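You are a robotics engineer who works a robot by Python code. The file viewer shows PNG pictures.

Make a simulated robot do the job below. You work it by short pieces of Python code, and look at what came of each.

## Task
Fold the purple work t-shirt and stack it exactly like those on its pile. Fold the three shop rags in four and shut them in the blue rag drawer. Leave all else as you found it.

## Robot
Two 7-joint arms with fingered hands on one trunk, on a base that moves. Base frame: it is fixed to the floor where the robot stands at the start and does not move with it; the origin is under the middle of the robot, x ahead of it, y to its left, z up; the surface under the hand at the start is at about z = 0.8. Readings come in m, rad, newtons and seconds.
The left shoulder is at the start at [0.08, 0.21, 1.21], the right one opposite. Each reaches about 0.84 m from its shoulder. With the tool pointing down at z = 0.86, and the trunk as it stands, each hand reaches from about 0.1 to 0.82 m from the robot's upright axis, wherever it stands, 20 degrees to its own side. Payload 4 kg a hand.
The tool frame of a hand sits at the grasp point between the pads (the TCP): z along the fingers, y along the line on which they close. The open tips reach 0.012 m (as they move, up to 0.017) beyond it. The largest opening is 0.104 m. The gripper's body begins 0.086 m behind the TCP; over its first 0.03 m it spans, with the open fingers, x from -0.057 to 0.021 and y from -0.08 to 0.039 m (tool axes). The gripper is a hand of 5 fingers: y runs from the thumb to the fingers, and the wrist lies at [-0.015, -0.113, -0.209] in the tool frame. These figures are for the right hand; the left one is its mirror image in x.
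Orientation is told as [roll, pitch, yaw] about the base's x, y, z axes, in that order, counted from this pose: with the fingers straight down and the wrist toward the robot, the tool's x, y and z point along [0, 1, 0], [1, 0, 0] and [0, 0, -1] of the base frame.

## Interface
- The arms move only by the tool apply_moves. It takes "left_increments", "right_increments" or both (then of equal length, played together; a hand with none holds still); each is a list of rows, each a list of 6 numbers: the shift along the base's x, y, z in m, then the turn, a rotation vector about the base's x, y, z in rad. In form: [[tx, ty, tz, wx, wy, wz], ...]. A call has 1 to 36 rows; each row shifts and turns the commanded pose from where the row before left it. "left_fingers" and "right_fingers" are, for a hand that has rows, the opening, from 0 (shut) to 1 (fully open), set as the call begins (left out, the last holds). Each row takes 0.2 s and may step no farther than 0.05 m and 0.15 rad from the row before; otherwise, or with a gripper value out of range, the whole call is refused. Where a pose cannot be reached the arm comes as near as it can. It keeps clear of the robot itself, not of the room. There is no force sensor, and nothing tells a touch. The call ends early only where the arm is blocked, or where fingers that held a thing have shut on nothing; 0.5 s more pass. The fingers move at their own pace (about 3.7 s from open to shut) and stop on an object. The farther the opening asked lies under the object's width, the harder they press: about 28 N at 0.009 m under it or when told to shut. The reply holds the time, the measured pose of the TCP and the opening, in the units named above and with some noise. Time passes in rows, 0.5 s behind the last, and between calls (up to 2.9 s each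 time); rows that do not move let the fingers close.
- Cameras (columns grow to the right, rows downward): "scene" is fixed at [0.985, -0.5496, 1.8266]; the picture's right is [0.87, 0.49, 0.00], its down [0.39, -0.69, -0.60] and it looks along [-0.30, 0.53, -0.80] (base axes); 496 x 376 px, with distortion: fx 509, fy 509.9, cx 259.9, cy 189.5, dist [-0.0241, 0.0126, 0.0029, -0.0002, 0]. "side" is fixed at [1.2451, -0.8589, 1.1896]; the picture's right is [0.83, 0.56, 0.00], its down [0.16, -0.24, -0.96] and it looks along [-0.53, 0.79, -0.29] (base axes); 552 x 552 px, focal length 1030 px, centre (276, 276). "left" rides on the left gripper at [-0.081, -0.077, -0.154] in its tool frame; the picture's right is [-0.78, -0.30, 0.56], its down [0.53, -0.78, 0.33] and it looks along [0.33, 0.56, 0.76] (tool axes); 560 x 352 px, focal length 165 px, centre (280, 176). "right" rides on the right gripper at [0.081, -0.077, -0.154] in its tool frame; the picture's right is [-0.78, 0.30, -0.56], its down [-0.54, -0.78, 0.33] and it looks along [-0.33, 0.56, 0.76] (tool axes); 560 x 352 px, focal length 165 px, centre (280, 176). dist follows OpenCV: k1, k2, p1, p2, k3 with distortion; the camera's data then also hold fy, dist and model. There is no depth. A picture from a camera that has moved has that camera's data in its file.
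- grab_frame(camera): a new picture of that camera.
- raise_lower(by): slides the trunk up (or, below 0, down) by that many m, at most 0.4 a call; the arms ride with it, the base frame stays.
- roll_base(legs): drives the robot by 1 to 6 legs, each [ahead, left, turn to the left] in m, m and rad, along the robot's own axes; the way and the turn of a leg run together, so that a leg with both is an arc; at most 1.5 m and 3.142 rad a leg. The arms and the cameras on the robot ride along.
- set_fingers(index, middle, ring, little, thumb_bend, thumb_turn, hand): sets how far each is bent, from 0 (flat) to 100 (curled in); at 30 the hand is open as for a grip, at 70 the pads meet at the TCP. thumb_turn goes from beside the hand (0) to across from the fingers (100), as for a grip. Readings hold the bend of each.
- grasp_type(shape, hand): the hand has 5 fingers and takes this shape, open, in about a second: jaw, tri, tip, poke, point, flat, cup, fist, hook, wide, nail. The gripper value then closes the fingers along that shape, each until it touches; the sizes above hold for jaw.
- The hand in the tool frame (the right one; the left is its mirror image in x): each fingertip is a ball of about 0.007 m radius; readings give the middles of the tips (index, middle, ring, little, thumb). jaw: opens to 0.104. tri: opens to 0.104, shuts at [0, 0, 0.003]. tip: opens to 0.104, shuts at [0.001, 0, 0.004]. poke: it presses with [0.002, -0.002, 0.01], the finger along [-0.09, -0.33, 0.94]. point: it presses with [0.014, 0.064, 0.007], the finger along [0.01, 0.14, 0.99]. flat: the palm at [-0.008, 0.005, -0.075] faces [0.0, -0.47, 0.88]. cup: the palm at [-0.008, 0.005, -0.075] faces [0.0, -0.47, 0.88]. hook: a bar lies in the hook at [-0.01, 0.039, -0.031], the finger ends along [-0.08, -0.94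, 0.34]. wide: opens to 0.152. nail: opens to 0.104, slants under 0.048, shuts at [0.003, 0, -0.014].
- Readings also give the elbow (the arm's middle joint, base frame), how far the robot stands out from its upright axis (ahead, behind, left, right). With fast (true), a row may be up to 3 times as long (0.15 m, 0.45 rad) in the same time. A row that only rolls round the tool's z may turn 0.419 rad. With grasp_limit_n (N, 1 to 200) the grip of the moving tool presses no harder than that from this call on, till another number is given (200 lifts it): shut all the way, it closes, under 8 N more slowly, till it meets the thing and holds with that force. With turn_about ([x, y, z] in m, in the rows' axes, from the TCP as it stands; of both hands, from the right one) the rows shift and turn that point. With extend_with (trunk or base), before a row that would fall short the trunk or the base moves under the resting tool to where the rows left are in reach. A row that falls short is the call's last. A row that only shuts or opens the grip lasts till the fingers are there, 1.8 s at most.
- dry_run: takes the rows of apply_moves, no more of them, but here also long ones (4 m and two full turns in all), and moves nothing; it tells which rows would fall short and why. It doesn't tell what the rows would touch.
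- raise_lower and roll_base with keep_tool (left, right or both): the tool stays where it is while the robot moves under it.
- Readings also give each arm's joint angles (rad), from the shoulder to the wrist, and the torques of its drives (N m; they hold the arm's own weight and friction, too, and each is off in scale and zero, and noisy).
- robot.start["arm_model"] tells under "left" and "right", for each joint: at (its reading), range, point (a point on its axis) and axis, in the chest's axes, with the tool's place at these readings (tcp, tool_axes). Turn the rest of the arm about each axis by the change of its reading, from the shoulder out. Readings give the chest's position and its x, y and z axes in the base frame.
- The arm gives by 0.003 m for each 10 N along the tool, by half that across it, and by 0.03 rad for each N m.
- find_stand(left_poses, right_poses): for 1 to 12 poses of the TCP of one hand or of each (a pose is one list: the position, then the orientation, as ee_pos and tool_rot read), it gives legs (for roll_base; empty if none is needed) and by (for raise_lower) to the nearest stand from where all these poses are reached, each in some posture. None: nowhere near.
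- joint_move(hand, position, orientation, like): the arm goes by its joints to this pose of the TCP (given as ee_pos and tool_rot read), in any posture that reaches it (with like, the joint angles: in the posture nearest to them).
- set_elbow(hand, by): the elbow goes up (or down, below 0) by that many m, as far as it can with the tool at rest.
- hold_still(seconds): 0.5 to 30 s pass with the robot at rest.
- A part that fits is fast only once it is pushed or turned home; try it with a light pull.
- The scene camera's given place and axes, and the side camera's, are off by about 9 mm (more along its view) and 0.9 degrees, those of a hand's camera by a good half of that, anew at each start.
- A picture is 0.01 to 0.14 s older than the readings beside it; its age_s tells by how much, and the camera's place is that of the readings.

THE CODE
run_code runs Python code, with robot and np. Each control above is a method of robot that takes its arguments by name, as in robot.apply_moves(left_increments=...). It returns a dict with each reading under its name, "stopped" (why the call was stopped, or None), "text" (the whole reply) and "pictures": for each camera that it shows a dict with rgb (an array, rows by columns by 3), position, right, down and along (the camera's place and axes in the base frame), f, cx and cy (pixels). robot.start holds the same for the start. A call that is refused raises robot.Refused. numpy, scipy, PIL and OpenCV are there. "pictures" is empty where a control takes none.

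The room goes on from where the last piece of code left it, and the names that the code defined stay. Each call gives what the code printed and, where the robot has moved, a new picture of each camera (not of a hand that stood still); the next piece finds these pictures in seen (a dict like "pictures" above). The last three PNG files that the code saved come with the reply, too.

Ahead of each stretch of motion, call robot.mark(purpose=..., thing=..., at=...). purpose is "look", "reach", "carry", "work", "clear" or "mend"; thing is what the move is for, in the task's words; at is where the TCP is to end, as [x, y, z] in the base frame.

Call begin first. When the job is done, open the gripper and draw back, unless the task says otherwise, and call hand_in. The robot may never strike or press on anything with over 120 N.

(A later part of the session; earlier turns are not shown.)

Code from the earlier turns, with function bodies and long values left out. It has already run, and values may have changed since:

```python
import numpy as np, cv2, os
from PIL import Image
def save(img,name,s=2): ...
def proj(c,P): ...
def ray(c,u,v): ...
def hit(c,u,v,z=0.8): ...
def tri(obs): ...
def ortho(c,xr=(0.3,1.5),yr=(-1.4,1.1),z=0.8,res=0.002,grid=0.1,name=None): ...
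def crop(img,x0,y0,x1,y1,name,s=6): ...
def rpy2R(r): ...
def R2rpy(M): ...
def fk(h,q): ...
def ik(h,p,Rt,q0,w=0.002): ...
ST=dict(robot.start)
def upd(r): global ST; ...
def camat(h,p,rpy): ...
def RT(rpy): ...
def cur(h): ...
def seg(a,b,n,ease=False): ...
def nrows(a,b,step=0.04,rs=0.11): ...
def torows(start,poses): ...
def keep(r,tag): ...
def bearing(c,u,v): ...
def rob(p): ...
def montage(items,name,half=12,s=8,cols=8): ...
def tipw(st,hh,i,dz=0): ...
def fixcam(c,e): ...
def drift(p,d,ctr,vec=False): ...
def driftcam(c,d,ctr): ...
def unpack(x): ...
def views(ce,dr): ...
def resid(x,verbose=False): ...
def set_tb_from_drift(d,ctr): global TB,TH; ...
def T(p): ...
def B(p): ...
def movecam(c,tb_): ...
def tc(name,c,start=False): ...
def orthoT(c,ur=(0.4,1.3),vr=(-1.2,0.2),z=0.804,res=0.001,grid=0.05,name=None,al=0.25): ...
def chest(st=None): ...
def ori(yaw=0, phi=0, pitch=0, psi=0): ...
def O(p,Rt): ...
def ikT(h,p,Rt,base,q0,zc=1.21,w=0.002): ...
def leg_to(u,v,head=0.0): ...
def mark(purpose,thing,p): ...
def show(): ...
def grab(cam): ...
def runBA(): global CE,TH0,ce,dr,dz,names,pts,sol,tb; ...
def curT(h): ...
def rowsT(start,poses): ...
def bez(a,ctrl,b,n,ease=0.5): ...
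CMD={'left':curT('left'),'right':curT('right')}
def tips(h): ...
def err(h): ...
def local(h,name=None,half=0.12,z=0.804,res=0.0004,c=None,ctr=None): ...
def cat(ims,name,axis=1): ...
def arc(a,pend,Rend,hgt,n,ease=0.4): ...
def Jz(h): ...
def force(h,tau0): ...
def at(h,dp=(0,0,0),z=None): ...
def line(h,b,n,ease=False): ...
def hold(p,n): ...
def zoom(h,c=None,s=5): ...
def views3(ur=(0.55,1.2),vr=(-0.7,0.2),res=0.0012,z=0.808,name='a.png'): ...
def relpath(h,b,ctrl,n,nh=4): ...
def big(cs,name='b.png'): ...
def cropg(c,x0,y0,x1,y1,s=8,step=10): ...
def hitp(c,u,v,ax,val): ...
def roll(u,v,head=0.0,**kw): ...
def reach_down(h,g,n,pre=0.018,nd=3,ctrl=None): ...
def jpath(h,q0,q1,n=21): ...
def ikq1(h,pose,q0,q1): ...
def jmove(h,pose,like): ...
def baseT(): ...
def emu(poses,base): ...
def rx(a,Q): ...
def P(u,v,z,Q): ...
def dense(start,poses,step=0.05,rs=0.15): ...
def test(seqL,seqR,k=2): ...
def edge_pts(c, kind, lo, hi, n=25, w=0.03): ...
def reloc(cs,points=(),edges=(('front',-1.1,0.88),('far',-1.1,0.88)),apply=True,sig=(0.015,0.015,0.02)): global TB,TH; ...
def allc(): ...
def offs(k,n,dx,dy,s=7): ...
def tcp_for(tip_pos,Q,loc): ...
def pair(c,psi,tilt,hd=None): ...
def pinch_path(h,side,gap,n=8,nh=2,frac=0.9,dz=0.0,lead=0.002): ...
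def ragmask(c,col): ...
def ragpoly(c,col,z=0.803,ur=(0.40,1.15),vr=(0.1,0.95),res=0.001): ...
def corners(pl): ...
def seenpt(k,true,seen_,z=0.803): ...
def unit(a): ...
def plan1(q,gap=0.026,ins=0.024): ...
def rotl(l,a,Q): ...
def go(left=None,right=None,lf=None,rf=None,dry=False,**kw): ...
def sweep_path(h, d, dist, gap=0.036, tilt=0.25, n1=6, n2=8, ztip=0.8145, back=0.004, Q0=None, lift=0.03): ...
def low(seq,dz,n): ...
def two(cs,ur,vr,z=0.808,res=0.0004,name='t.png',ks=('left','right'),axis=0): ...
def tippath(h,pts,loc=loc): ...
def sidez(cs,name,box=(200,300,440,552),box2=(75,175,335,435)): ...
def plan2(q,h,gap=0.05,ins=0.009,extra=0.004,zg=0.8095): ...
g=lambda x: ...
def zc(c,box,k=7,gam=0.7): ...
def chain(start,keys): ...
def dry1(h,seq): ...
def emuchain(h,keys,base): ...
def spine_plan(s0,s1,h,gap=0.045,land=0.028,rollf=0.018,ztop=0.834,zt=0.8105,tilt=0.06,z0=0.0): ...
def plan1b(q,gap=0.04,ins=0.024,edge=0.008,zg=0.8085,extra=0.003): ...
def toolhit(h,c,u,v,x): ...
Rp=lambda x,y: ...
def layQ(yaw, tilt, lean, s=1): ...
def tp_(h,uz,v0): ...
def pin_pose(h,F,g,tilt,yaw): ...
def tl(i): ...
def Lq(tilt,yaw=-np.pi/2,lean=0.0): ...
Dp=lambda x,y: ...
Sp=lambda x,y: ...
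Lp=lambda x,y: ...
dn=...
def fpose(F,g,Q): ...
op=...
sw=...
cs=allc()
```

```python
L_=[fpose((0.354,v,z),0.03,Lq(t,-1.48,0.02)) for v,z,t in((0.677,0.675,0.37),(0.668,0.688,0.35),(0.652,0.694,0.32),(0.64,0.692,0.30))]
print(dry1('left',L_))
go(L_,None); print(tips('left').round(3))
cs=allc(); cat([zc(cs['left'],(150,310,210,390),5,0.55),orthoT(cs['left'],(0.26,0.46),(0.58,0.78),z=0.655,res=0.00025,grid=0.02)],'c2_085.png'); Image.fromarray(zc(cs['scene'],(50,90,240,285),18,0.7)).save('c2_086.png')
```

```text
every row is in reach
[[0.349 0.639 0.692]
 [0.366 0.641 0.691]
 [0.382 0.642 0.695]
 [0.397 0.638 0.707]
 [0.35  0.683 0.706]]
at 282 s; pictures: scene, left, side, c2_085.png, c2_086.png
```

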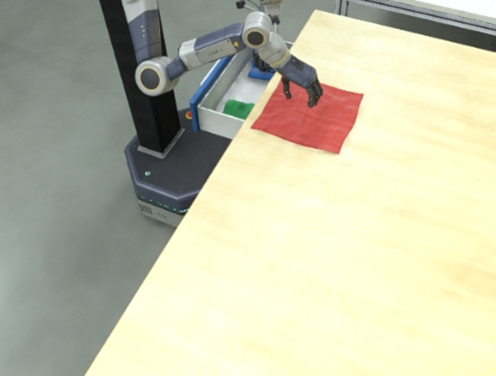

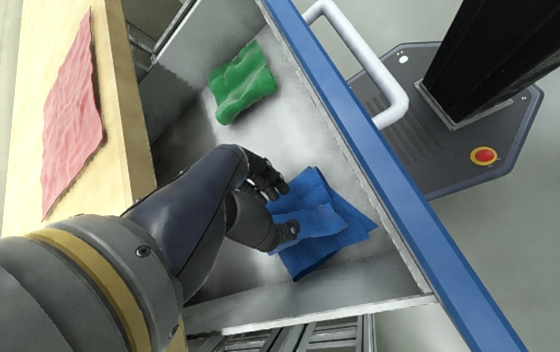

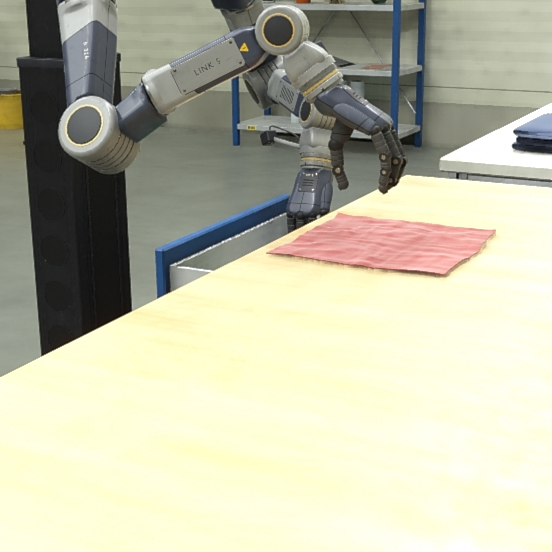

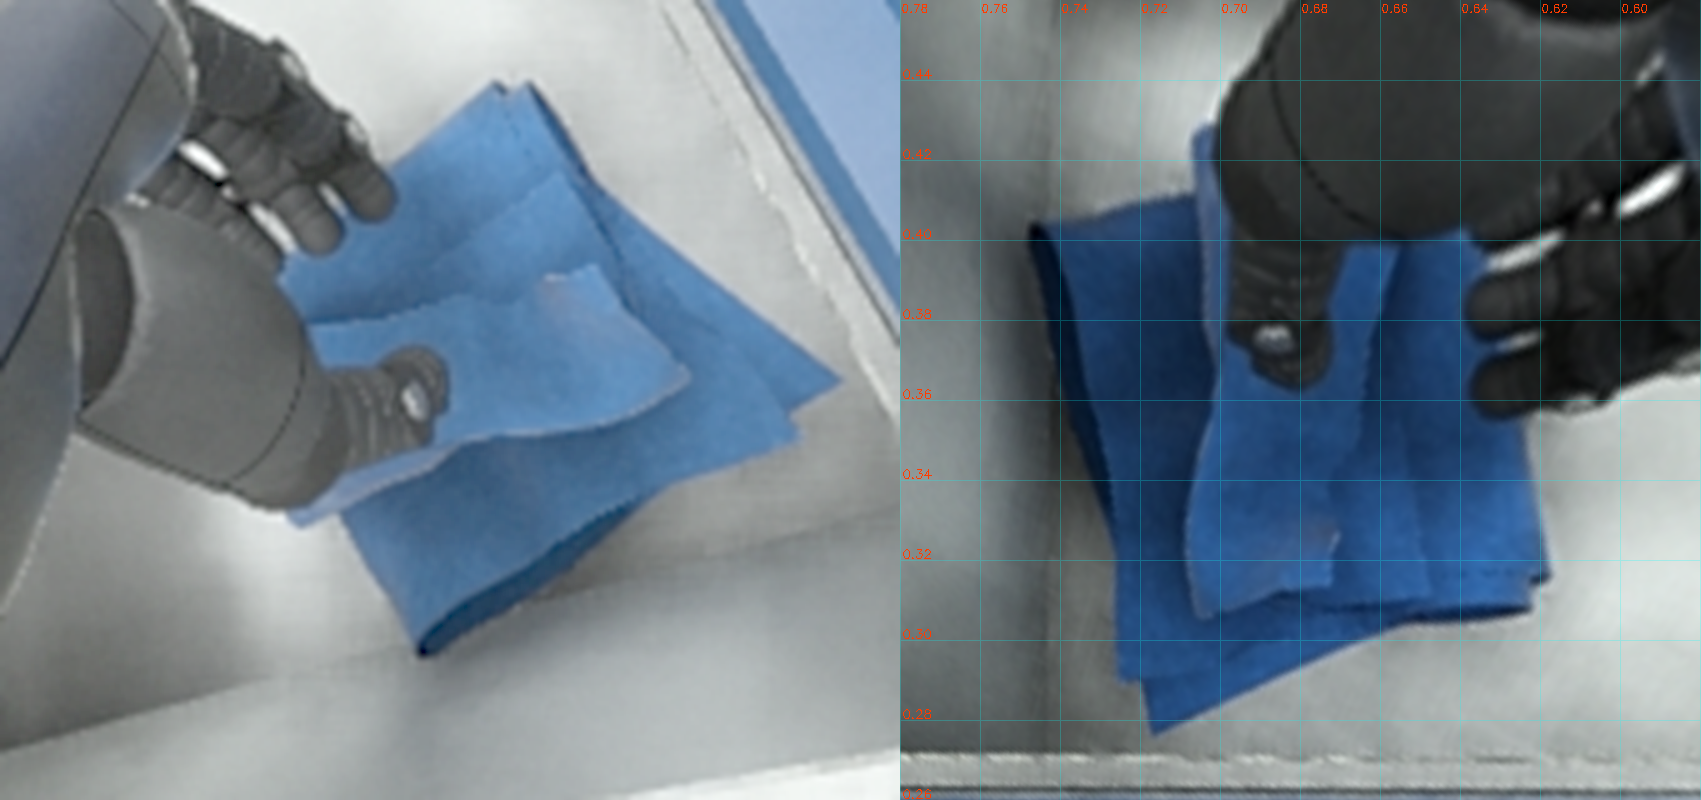

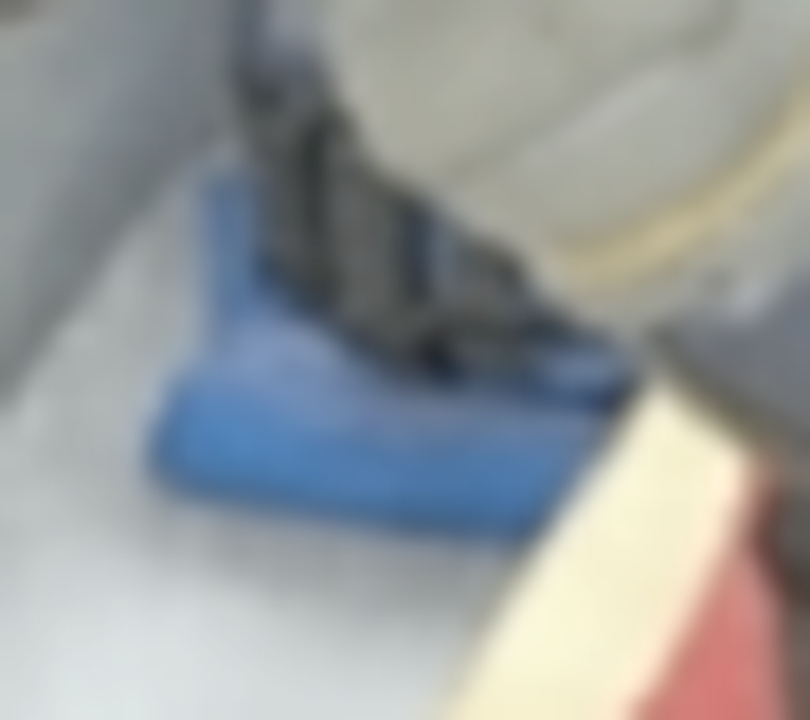

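```python
def tpose(Tp,g,Q): return (np.array(Tp,float)-Q@np.array([0,-g/2-0.007,0.003]),Q)
g0=0.063; Qp=Lq(-0.05,-1.55,0.0); TH0=np.array([0.345,0.719,0.6505])
L_=[tpose((0.348,0.693,0.702),0.036,Lq(0.23,-1.50,0.01)),tpose((0.347,0.702,0.697),0.042,Lq(0.16,-1.52,0.01)),tpose((0.346,0.710,0.691),0.047,Lq(0.09,-1.53)),tpose((0.345,0.716,0.684),0.053,Lq(0.03,-1.54)),tpose((0.345,0.719,0.676),0.058,Lq(-0.02,-1.55)),tpose(TH0+[0,0,0.016],g0,Qp),tpose(TH0+[0,0,0.007],g0,Qp),tpose(TH0,g0,Qp)]
drag=[tpose(TH0,g0+0.0056*i,Qp) for i in range(1,7)]
print(dry1('left',L_+drag))
tau0=np.array(ST['left_joint torques'])
mark('mend','blue shop rag: even its two flaps',L_[-1][0])
go(L_,None,lf=g0/0.104); print(err('left'),force('left',tau0),tips('left').round(4))
cs=allc(); cat([zc(cs['left'],(150,310,210,390),5,0.55),orthoT(cs['left'],(0.26,0.46),(0.58,0.78),z=0.652,res=0.00025,grid=0.02)],'c2_087.png')
```

```text
every row is in reach
(array([1.4, 0.6, 0.6]), array([0.001, 0.   , 0.001])) (array([ 1.2, -0.6,  1.5]), 2.8) [[0.3416 0.6423 0.6534]
 [0.359  0.6429 0.6542]
 [0.375  0.6427 0.6572]
 [0.3911 0.6421 0.6699]
 [0.3464 0.7212 0.6509]]
at 284 s; pictures: scene, left, side, c2_087.png
```

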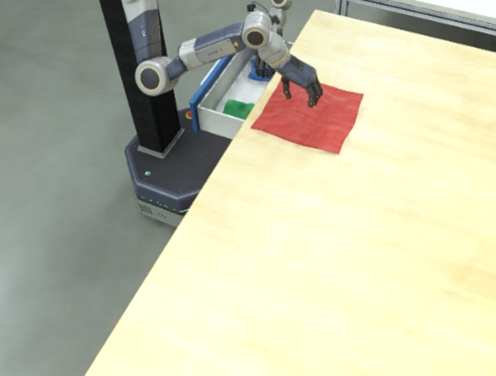

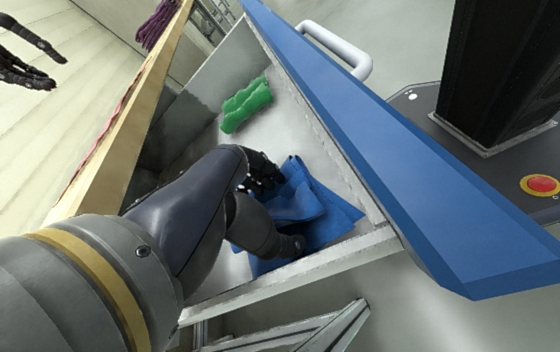

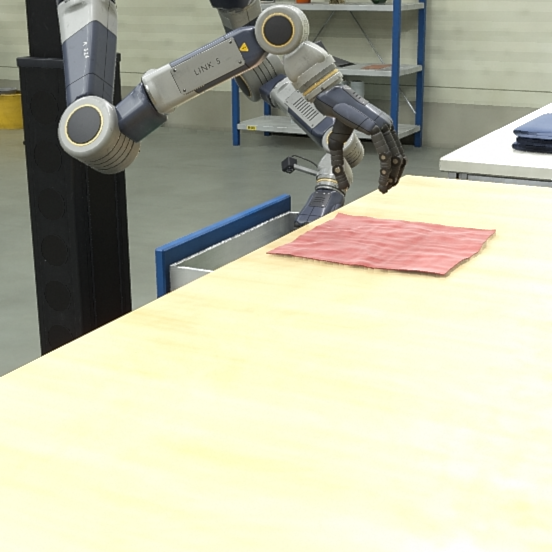

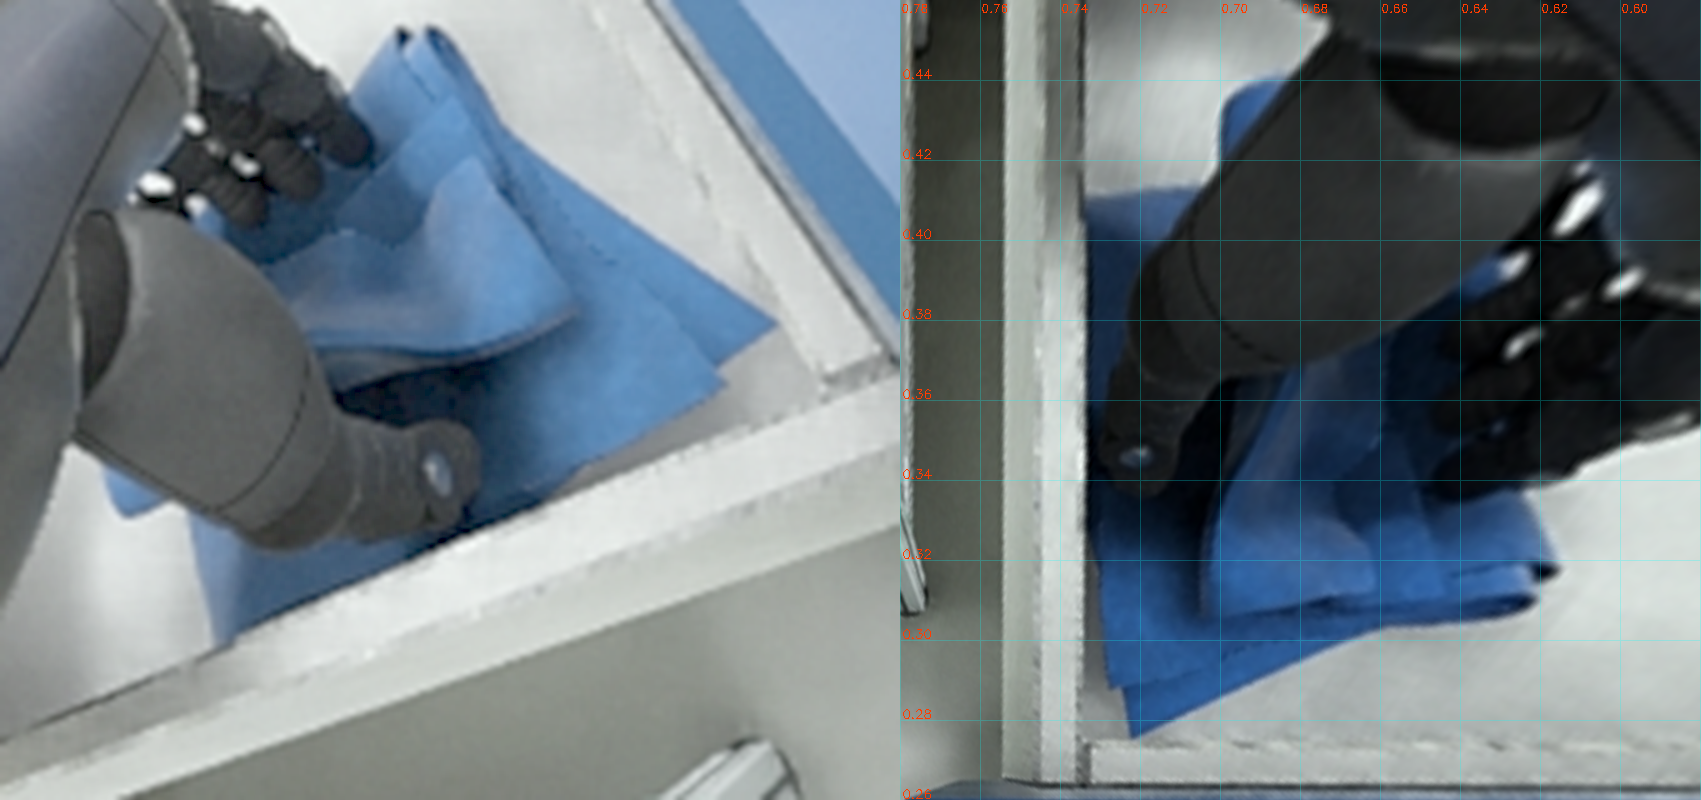

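```python
drag=[tpose(TH0+[0,0,-0.0008],g0+0.0055*i,Lq(-0.052+0.0015*i,-1.55)) for i in range(1,6)]
drag+=hold(drag[-1],1)
go(drag,None,lf=(g0+0.0275)/0.104); print(err('left'),force('left',tau0),tips('left').round(4))
cs=allc(); cat([zc(cs['left'],(130,290,210,390),5,0.55),orthoT(cs['left'],(0.26,0.46),(0.56,0.76),z=0.652,res=0.00025,grid=0.02)],'c2_088.png'); Image.fromarray(zc(cs['scene'],(50,90,240,285),18,0.7)).save('c2_089.png')
```

```text
(array([ 2.1, -0.3,  1.9]), array([0.004, 0.   , 0.001])) (array([-0.6, -0.3, 10.1]), 10.1) [[0.3432 0.6254 0.6541]
 [0.3603 0.623  0.6549]
 [0.3755 0.6258 0.6586]
 [0.3922 0.6239 0.6718]
 [0.3479 0.7061 0.6494]]
at 286 s; pictures: scene, left, side, c2_088.png, c2_089.png
```

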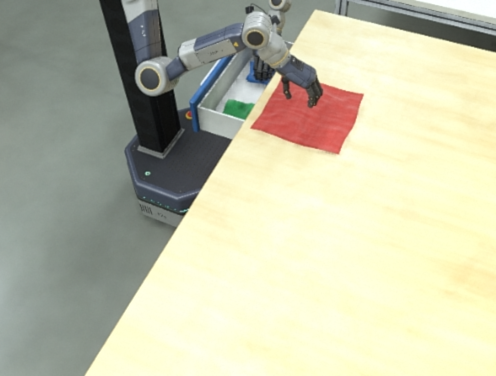

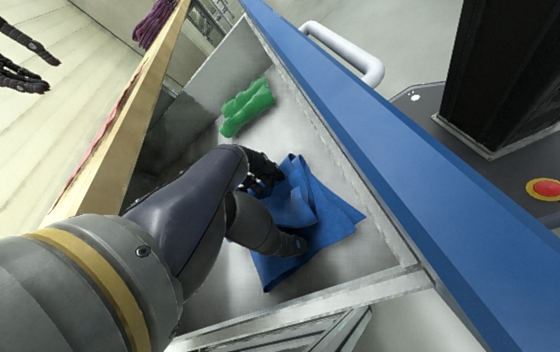

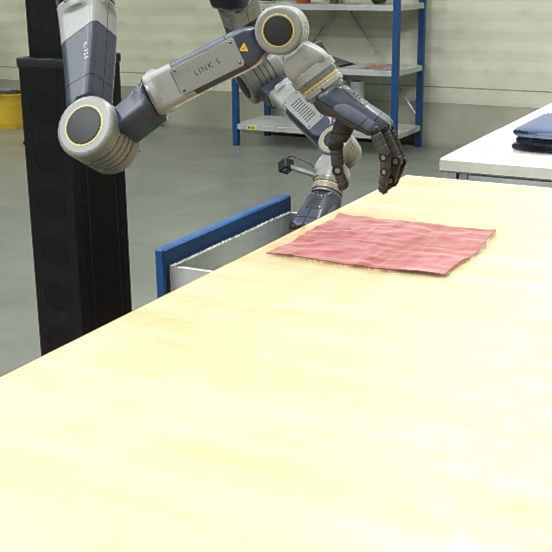

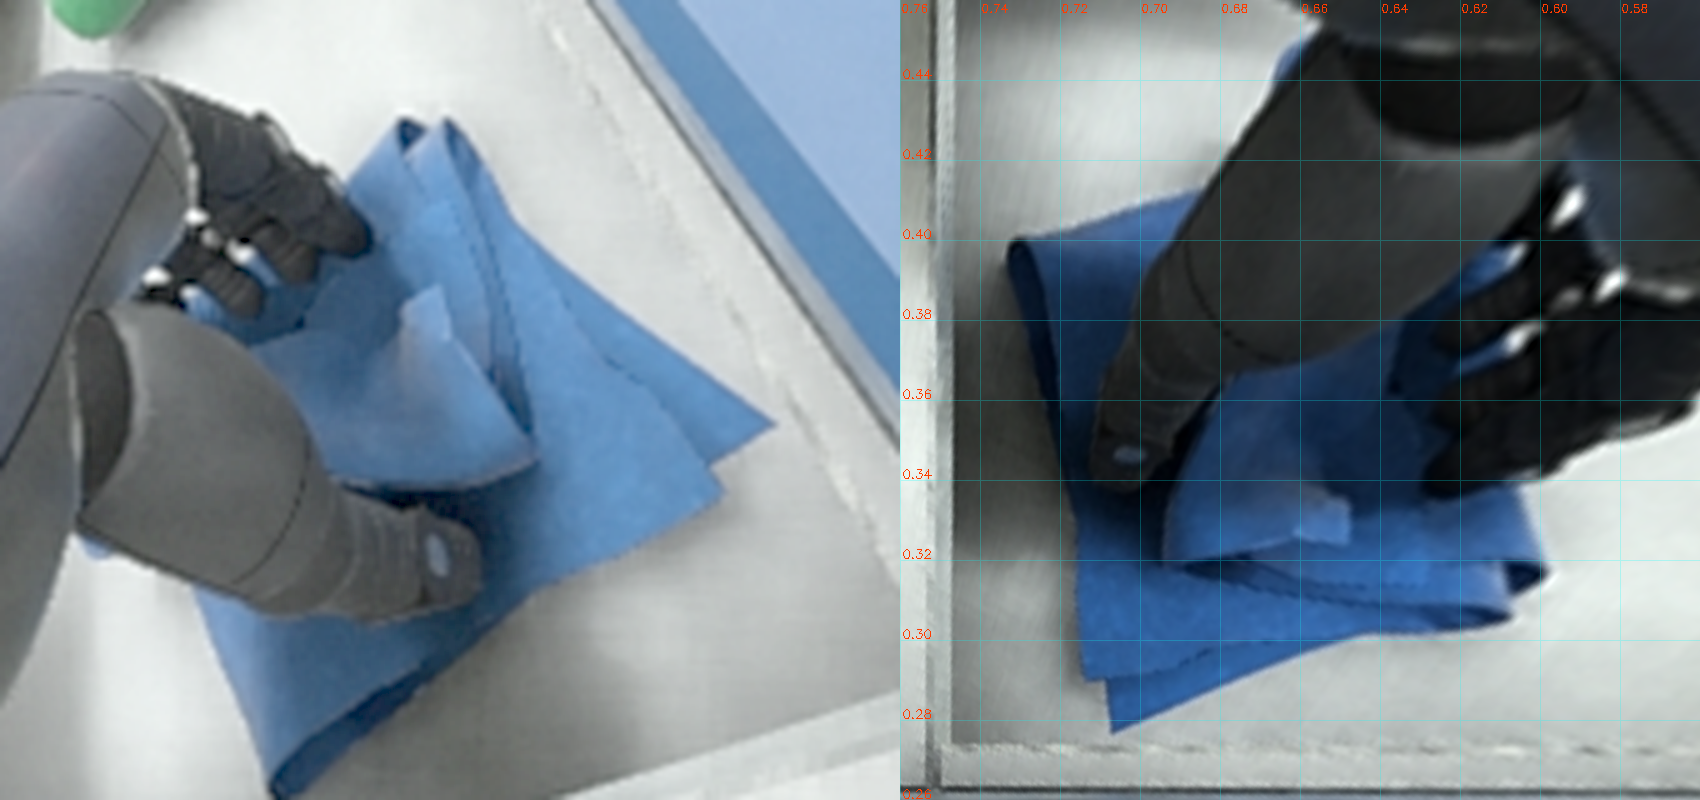

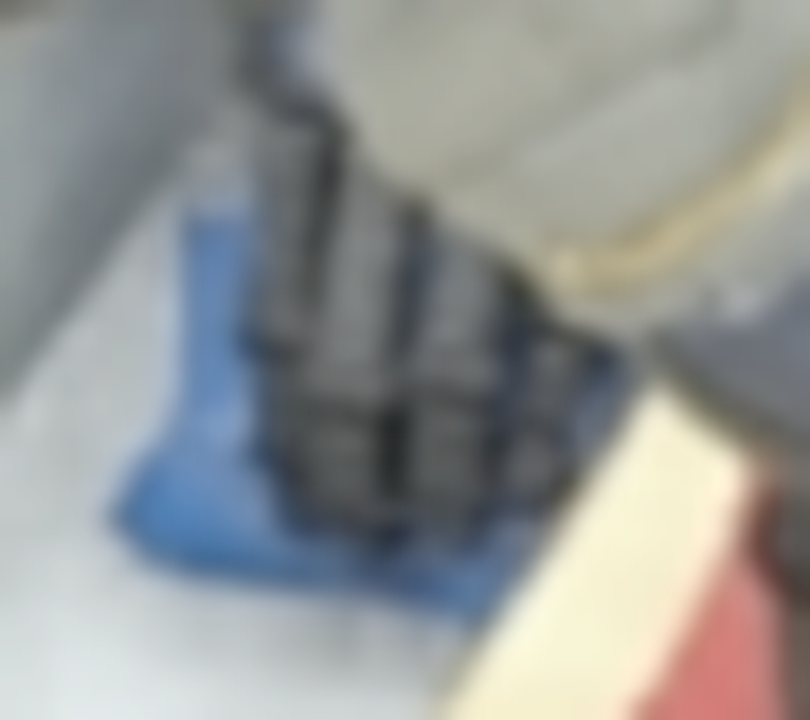

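```python
c0=CMD['left']
go([at('left',(0,0,0.008)),at('left',(0,0,0.022))],None,lf=0.066/0.104)
hov=fpose((0.357,0.606,0.705),0.005,Lq(0.10,-1.55))
go(bez(CMD['left'],[CMD['left'][0]+[0,-0.005,0.035]],hov,10,0.5),None,lf=0.005/0.104); show(); print(tips('left').round(4))
cs=allc(); cat([zc(cs['left'],(160,320,230,410),5,0.55),orthoT(cs['left'],(0.26,0.46),(0.56,0.76),z=0.652,res=0.00025,grid=0.02)],'c2_090.png'); print(cs['left']['position'])
```

```text
t 289.1 stopped None base [0.055 0.532] -0.014 chest z 1.209
left [0.3587 0.616  0.7093] rot [ 0.     0.099 -1.551] gap 0.001 elb [0.15 0.91 0.96] 
   q [1.386, 0.578, -2.11, 1.698, 0.949, -1.052, -0.983] tau [0.54, 1.78, 2.84, 6.18, 0.8, 0.52, -0.04]
right [0.6016 0.3305 0.8994] rot [0.002 0.003 0.247] gap 0.0439 elb [0.25 0.2  0.96] 
   q [0.712, 0.651, -0.892, 1.648, 0.51, -1.384, 0.065] tau [0.07, 6.4, 3.33, 4.42, -0.03, 0.92, 0.08]
[[0.3526 0.6099 0.7052]
 [0.3698 0.6112 0.7054]
 [0.3856 0.6153 0.7089]
 [0.402  0.6126 0.7208]
 [0.358  0.6253 0.7084]]
[0.27890234 0.67141906 0.87221145]
at 289 s; pictures: scene, left, side, c2_090.png
```

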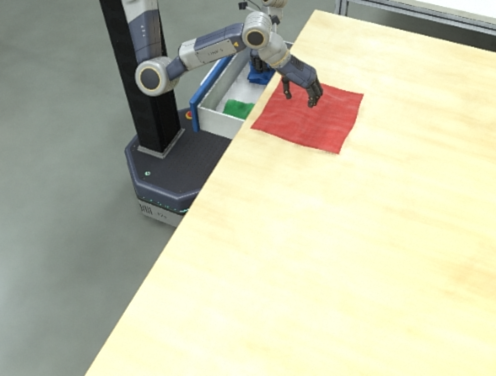

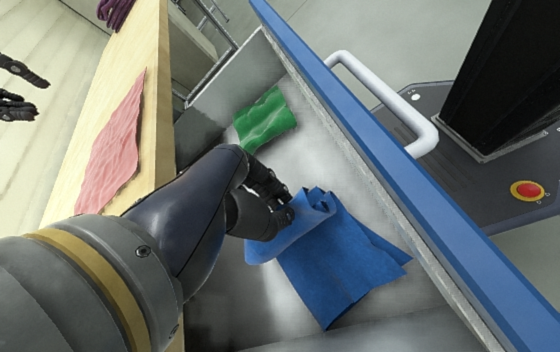

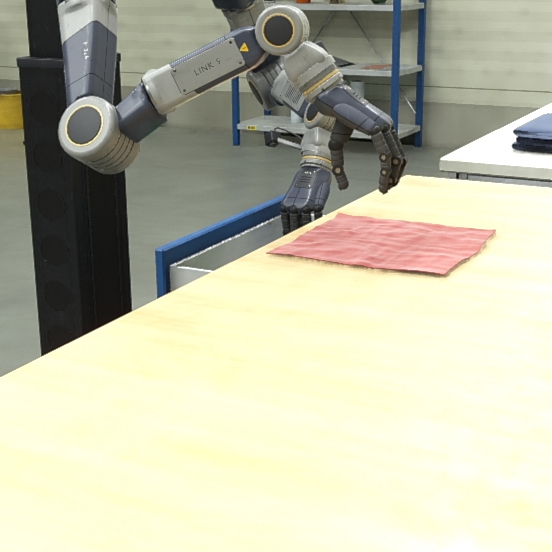

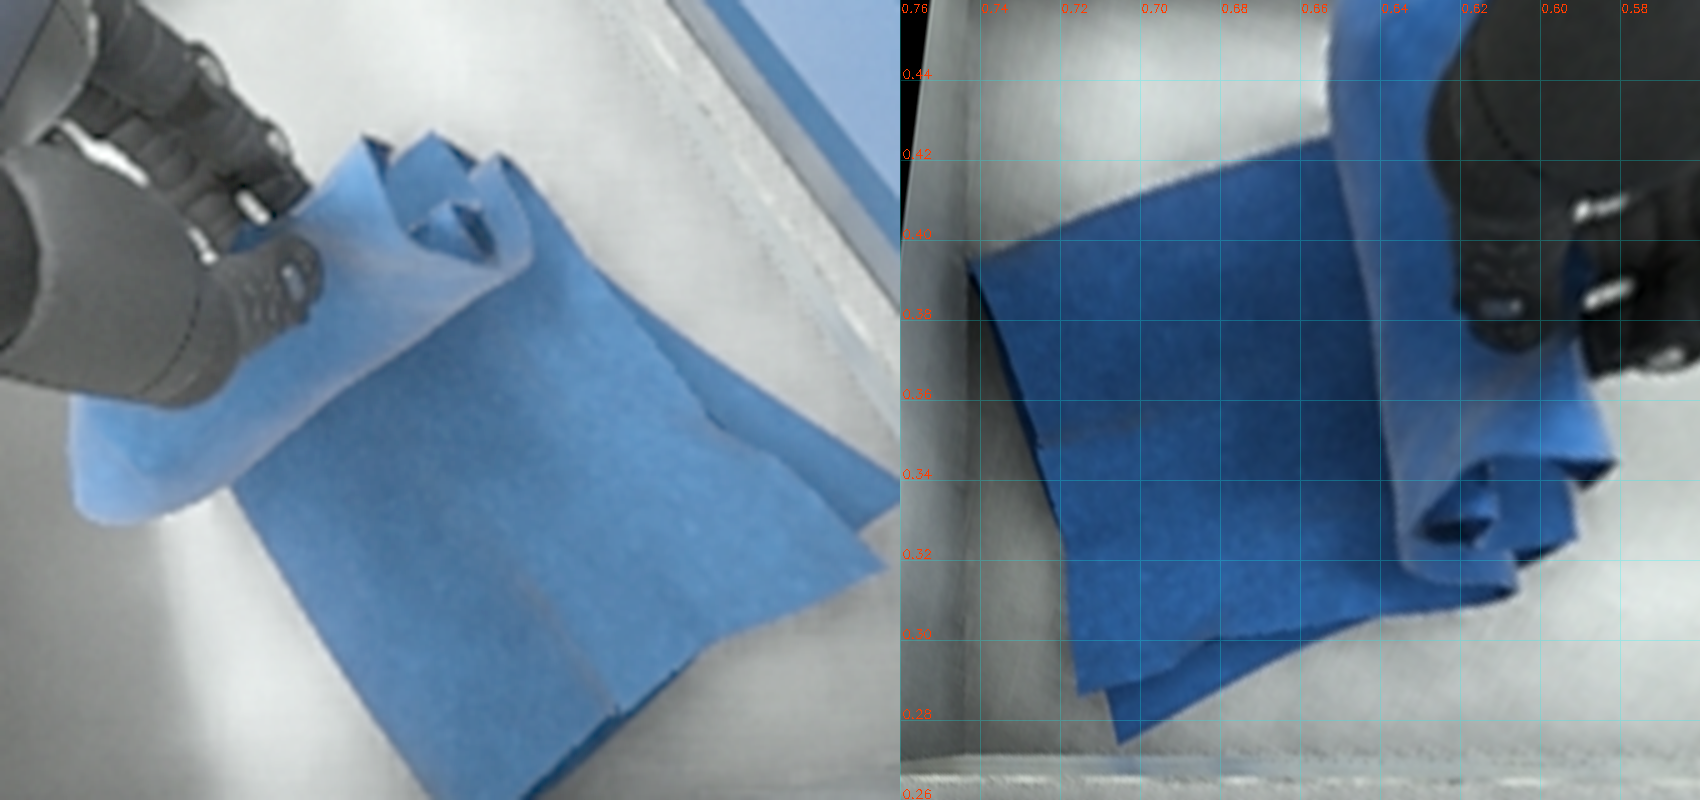

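```python
print(np.round(ST['left_fingertips'],4)); print(ST['text'][:1500])
cat([zc(cs['scene'],(45,95,235,290),16,0.7),zc(cs['left'],(170,270,235,345),8,0.45)],'c2_091.png')
```

```text
[[-0.0062  0.0064  0.0035]
 [ 0.011   0.0054  0.0034]
 [ 0.0269  0.0013  0.0003]
 [ 0.0433  0.0032 -0.0119]
 [-0.0005 -0.0091  0.0018]]
clock: 0.0
left_ee_pos: [0.4148, 0.2002, 0.9896]
left_tool_rot: [0.002, 0.0, 0.0]
left_finger_gap: 0.1037
left_shape: jaw
left_bend: [30.0, 30.0, 30.0, 30.0, 30.0, 97.0]
left_fingertips: [[-0.0059, 0.0582, 0.0033], [0.011, 0.0593, 0.0041], [0.0283, 0.0599, 0.0008], [0.0433, 0.0583, -0.0184], [0.0004, -0.0591, 0.0025]]
left_joint angles: [-1.058, 1.037, 1.353, 2.262, -0.696, -1.686, -0.892]
left_joint torques: [0.0, 4.84, -4.28, 2.37, 0.98, 0.67, -0.08]
left_elbow: [0.189, -0.023, 1.054]
right_ee_pos: [0.4341, -0.1589, 0.9547]
right_tool_rot: [0.002, 0.002, 0.0]
right_finger_gap: 0.1037
right_shape: jaw
right_bend: [30.0, 30.0, 30.0, 30.0, 30.0, 97.0]
right_fingertips: [[0.0065, 0.0587, 0.003], [-0.0107, 0.0589, 0.0038], [-0.0281, 0.0592, -0.0005], [-0.0433, 0.0567, -0.0187], [0.0008, -0.0586, 0.0016]]
right_joint angles: [0.908, 0.78, -1.326, 2.168, 0.419, -1.714, 0.777]
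right_joint torques: [0.14, 4.76, 3.61, 2.87, -0.44, 0.71, 0.1]
right_elbow: [0.192, -0.385, 0.993]
trunk travel left (down, up): [-0.585, 0.255]
robot x, y, heading: [0.0021, 0.0012, -0.004]
stands out: [0.51, 0.27, 0.3, 0.46]
chest position: [0.0025, -0.001, 1.2097]
chest axes: [[1.0, 0.0, -0.0021], [0.0, 1.0, 0.0008], [0.0021, -0.0008, 1.0]]
at 289 s; pictures: c2_091.png
```

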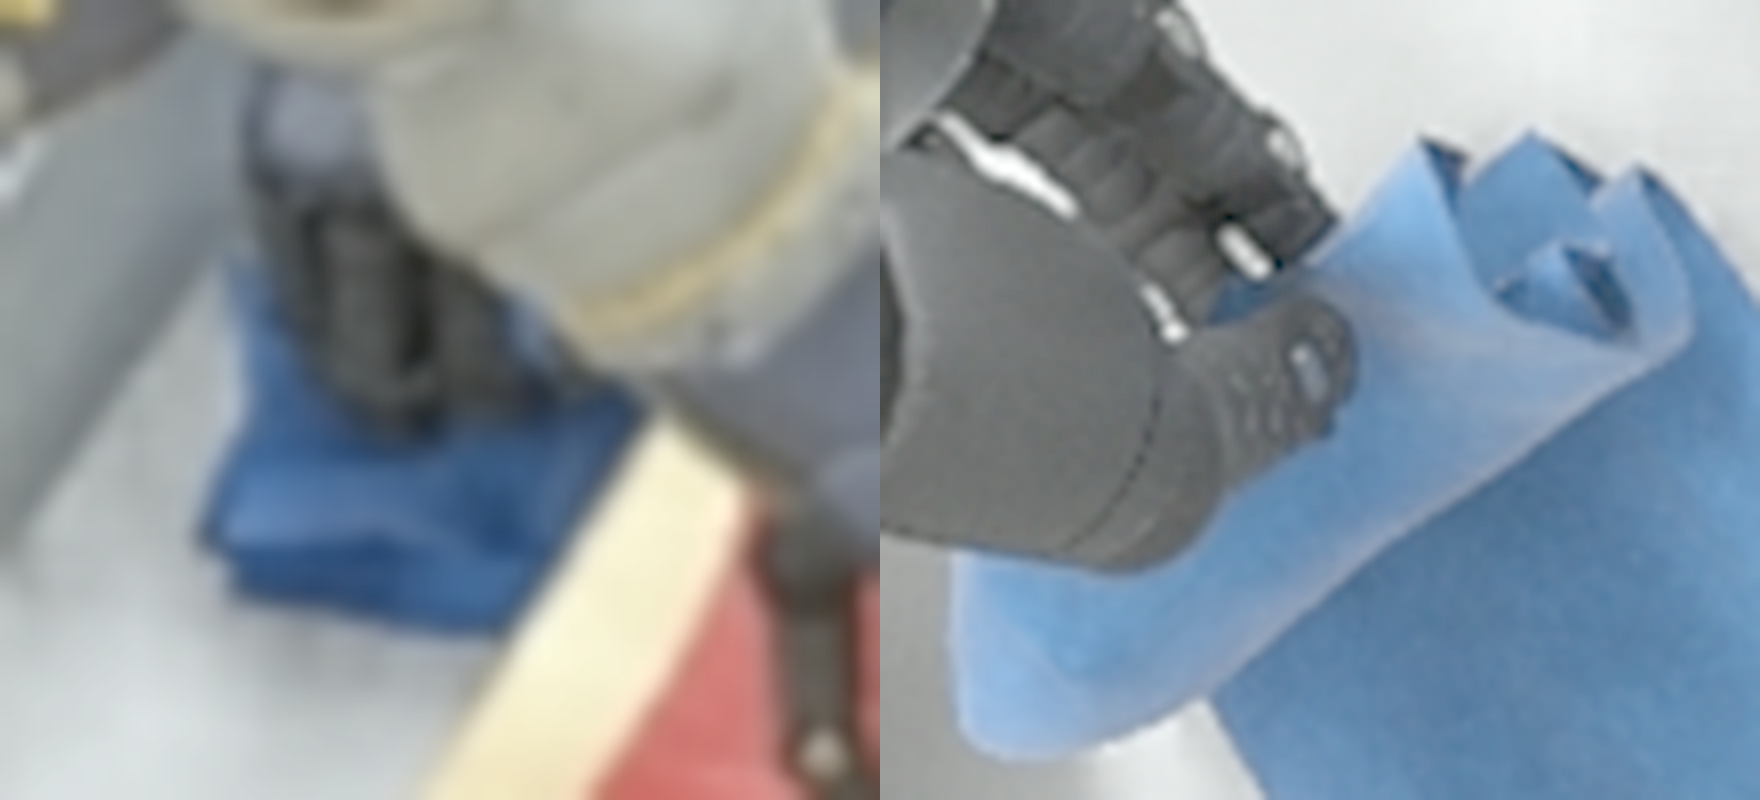

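```python
L_=[P(u,v,z,Lq(t,y)) for u,v,z,t,y in((0.355,0.623,0.713,0.07,-1.52),(0.350,0.638,0.713,0.03,-1.47),(0.345,0.654,0.705,0.0,-1.42),(0.341,0.666,0.692,0.0,-1.38),(0.339,0.671,0.679,0.0,-1.35),(0.339,0.671,0.671,0.0,-1.35))]
Qr=lambda t:Lq(t,-1.35)
op=[fpose((0.341,v,z),g,Qr(t)) for v,z,g,t in((0.663,0.667,0.008,0.06),(0.663,0.667,0.013,0.12),(0.664,0.667,0.018,0.18),(0.666,0.668,0.02,0.24),(0.667,0.68,0.02,0.28),(0.664,0.695,0.02,0.28),(0.652,0.705,0.02,0.28))]
print(dry1('left',L_+op))
mark('mend','blue shop rag: lay the flap again',L_[-1][0])
go(L_,None)
cs=allc(); a=[zc(cs['left'],(150,310,210,390),5,0.55),orthoT(cs['left'],(0.26,0.46),(0.56,0.76),z=0.652,res=0.00025,grid=0.02)]; cat(a,'c2_092.png'); Image.fromarray(zc(cs['scene'],(45,95,235,290),14,0.7)).save('c2_093.png')
```

```text
every row is in reach
at 291 s; pictures: scene, left, side, c2_092.png, c2_093.png
```

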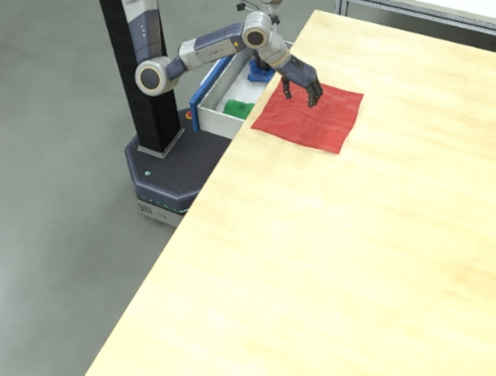

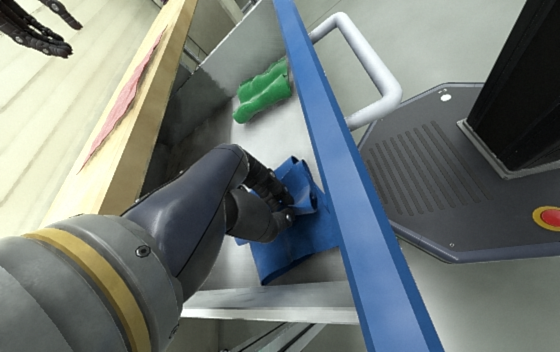

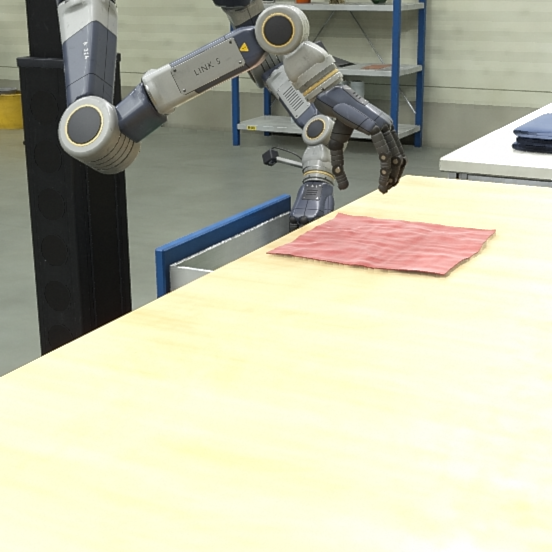

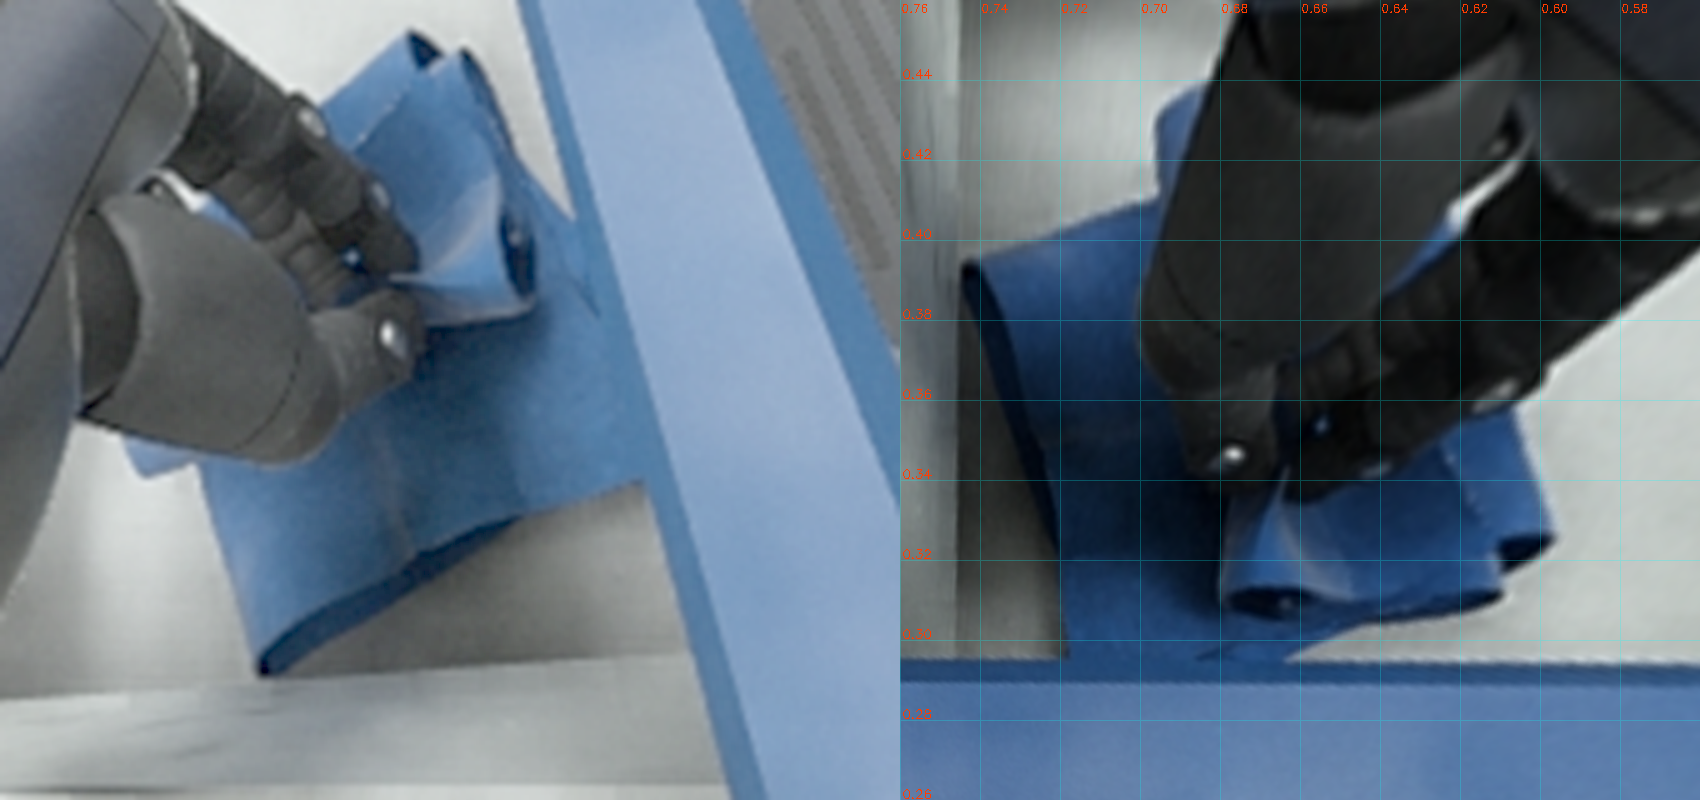

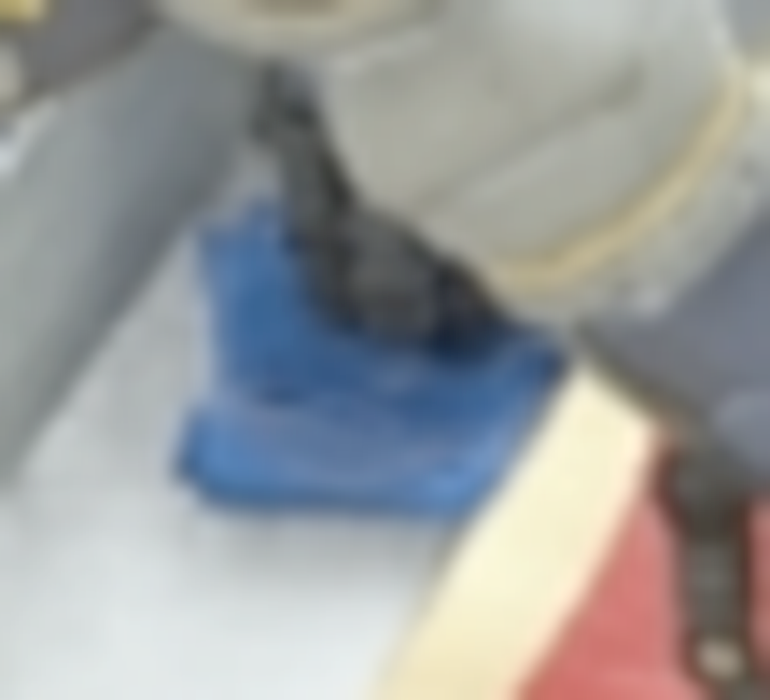

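```python
op=[fpose((0.341,v,z),g,Qr(t)) for v,z,g,t in((0.663,0.667,0.008,0.06),(0.663,0.667,0.013,0.12),(0.664,0.667,0.018,0.18),(0.666,0.668,0.02,0.24),(0.667,0.68,0.02,0.28),(0.664,0.695,0.02,0.28))]
op+=[fpose((0.348,0.645,0.703),0.02,Lq(0.28,-1.38)),fpose((0.356,0.618,0.698),0.02,Lq(0.28,-1.40)),fpose((0.360,0.603,0.69),0.02,Lq(0.28,-1.40))]
print(dry1('left',op))
go(op,None,lf=0.02/0.104); show(); print(tips('left').round(4))
cs=allc(); a=[zc(cs['left'],(170,330,230,410),5,0.55),orthoT(cs['left'],(0.26,0.46),(0.56,0.76),z=0.652,res=0.00025,grid=0.02)]; cat(a,'c2_094.png'); print(cs['left']['position'])
```

```text
every row is in reach
t 293.1 stopped None base [0.055 0.532] -0.014 chest z 1.2088
left [0.3581 0.6189 0.6979] rot [-0.002  0.281 -1.402] gap 0.0211 elb [0.17 0.9  0.96] 
   q [1.251, 0.55, -2.098, 1.702, 0.681, -1.114, -0.607] tau [-0.56, 1.32, 3.73, 6.11, 0.54, 0.44, -0.13]
right [0.6014 0.3305 0.8997] rot [0.002 0.003 0.247] gap 0.0439 elb [0.25 0.2  0.96] 
   q [0.712, 0.651, -0.892, 1.648, 0.51, -1.384, 0.066] tau [0.0, 6.19, 3.3, 4.25, -0.04, 0.95, 0.08]
[[0.3552 0.6026 0.6891]
 [0.3719 0.6067 0.6891]
 [0.3886 0.6078 0.692 ]
 [0.4035 0.603  0.7039]
 [0.3552 0.6362 0.6996]]
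[0.27632986 0.63164567 0.86855522]
at 293 s; pictures: scene, left, side, c2_094.png
```

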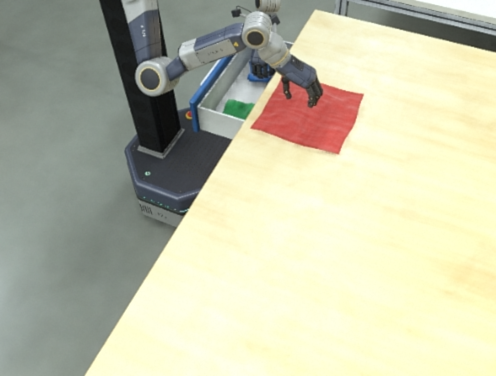

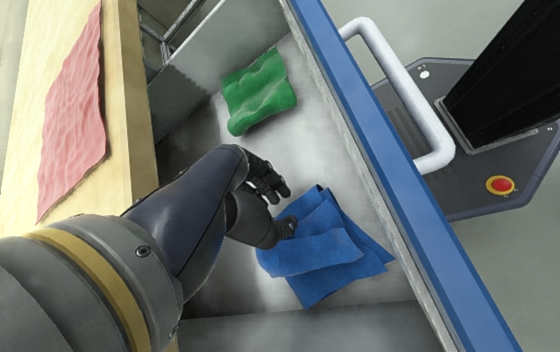

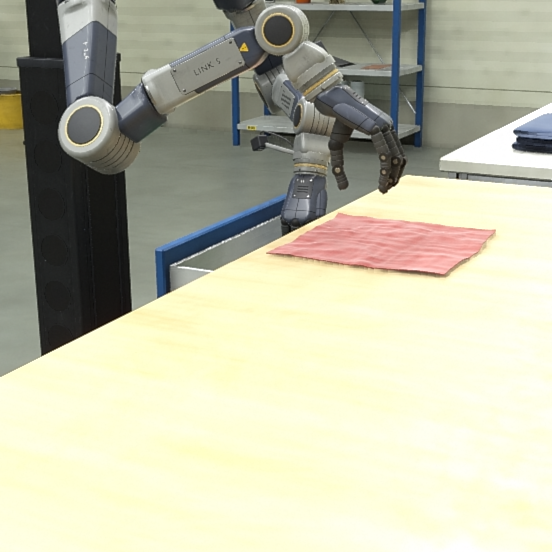

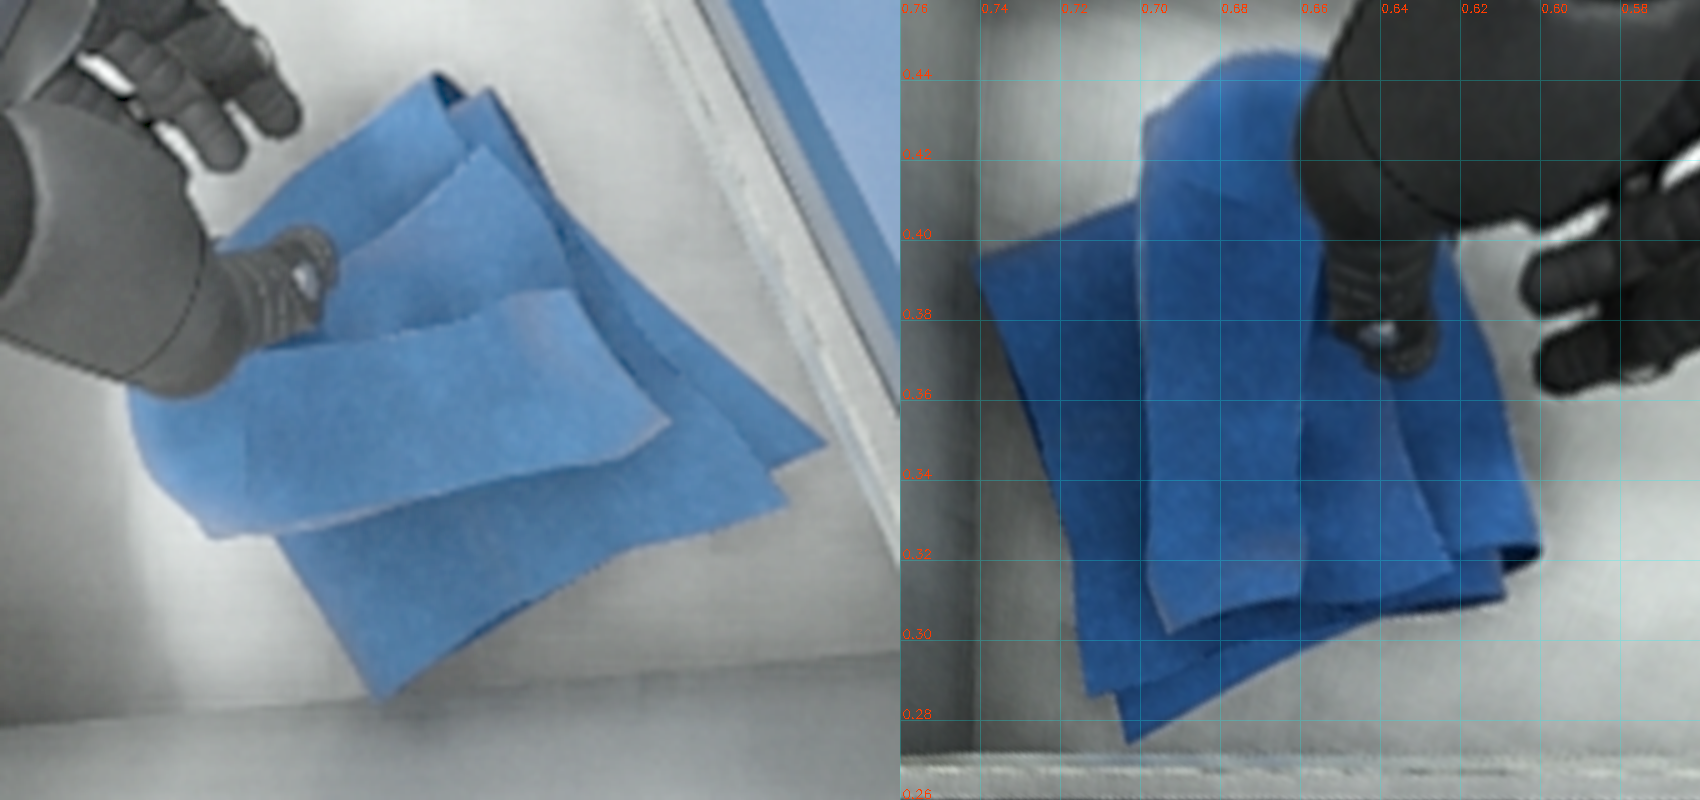

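```python
yw_=-1.31; FP=np.array([0.372,0.6185,0.6525])
def pinpose(F,g,dh,yaw): return fpose(F,g,Lq(dh/(g+0.014),yaw))
G_=pinpose(FP,0.004,0.0015,yw_)
L_=[fpose((0.364,0.609,0.686),0.016,Lq(0.22,-1.37)),fpose((0.368,0.614,0.681),0.010,Lq(0.16,-1.34)),fpose((0.371,0.617,0.674),0.006,Lq(0.11,-1.32)),(G_[0]+[0,0,0.013],G_[1]),(G_[0]+[0,0,0.006],G_[1]),G_]
OPb=[pinpose(FP,0.004+0.0056*i,0.0015+0.004*min(1,max(0,(i-4)/6)),yw_) for i in range(1,18)]
print(dry1('left',L_+OPb))
tau0=np.array(ST['left_joint torques'])
mark('work','blue shop rag: pin the spine',G_[0])
go(L_,None,lf=0.005/0.104); print(err('left'),force('left',tau0),tips('left').round(4))
cs=allc(); a=[zc(cs['left'],(150,310,230,410),5,0.55),orthoT(cs['left'],(0.26,0.46),(0.56,0.76),z=0.652,res=0.00025,grid=0.02)]; cat(a,'c2_095.png')
```

```text
every row is in reach
(array([ 1.2,  1.1, -0.6]), array([-0.001, -0.   , -0.005])) (array([ 1.3, -0.7, -1.2]), 0.1) [[0.3672 0.6185 0.6517]
 [0.3837 0.6207 0.6513]
 [0.4006 0.6253 0.6549]
 [0.4154 0.6249 0.6683]
 [0.3685 0.6379 0.6546]]
at 295 s; pictures: scene, left, side, c2_095.png
```

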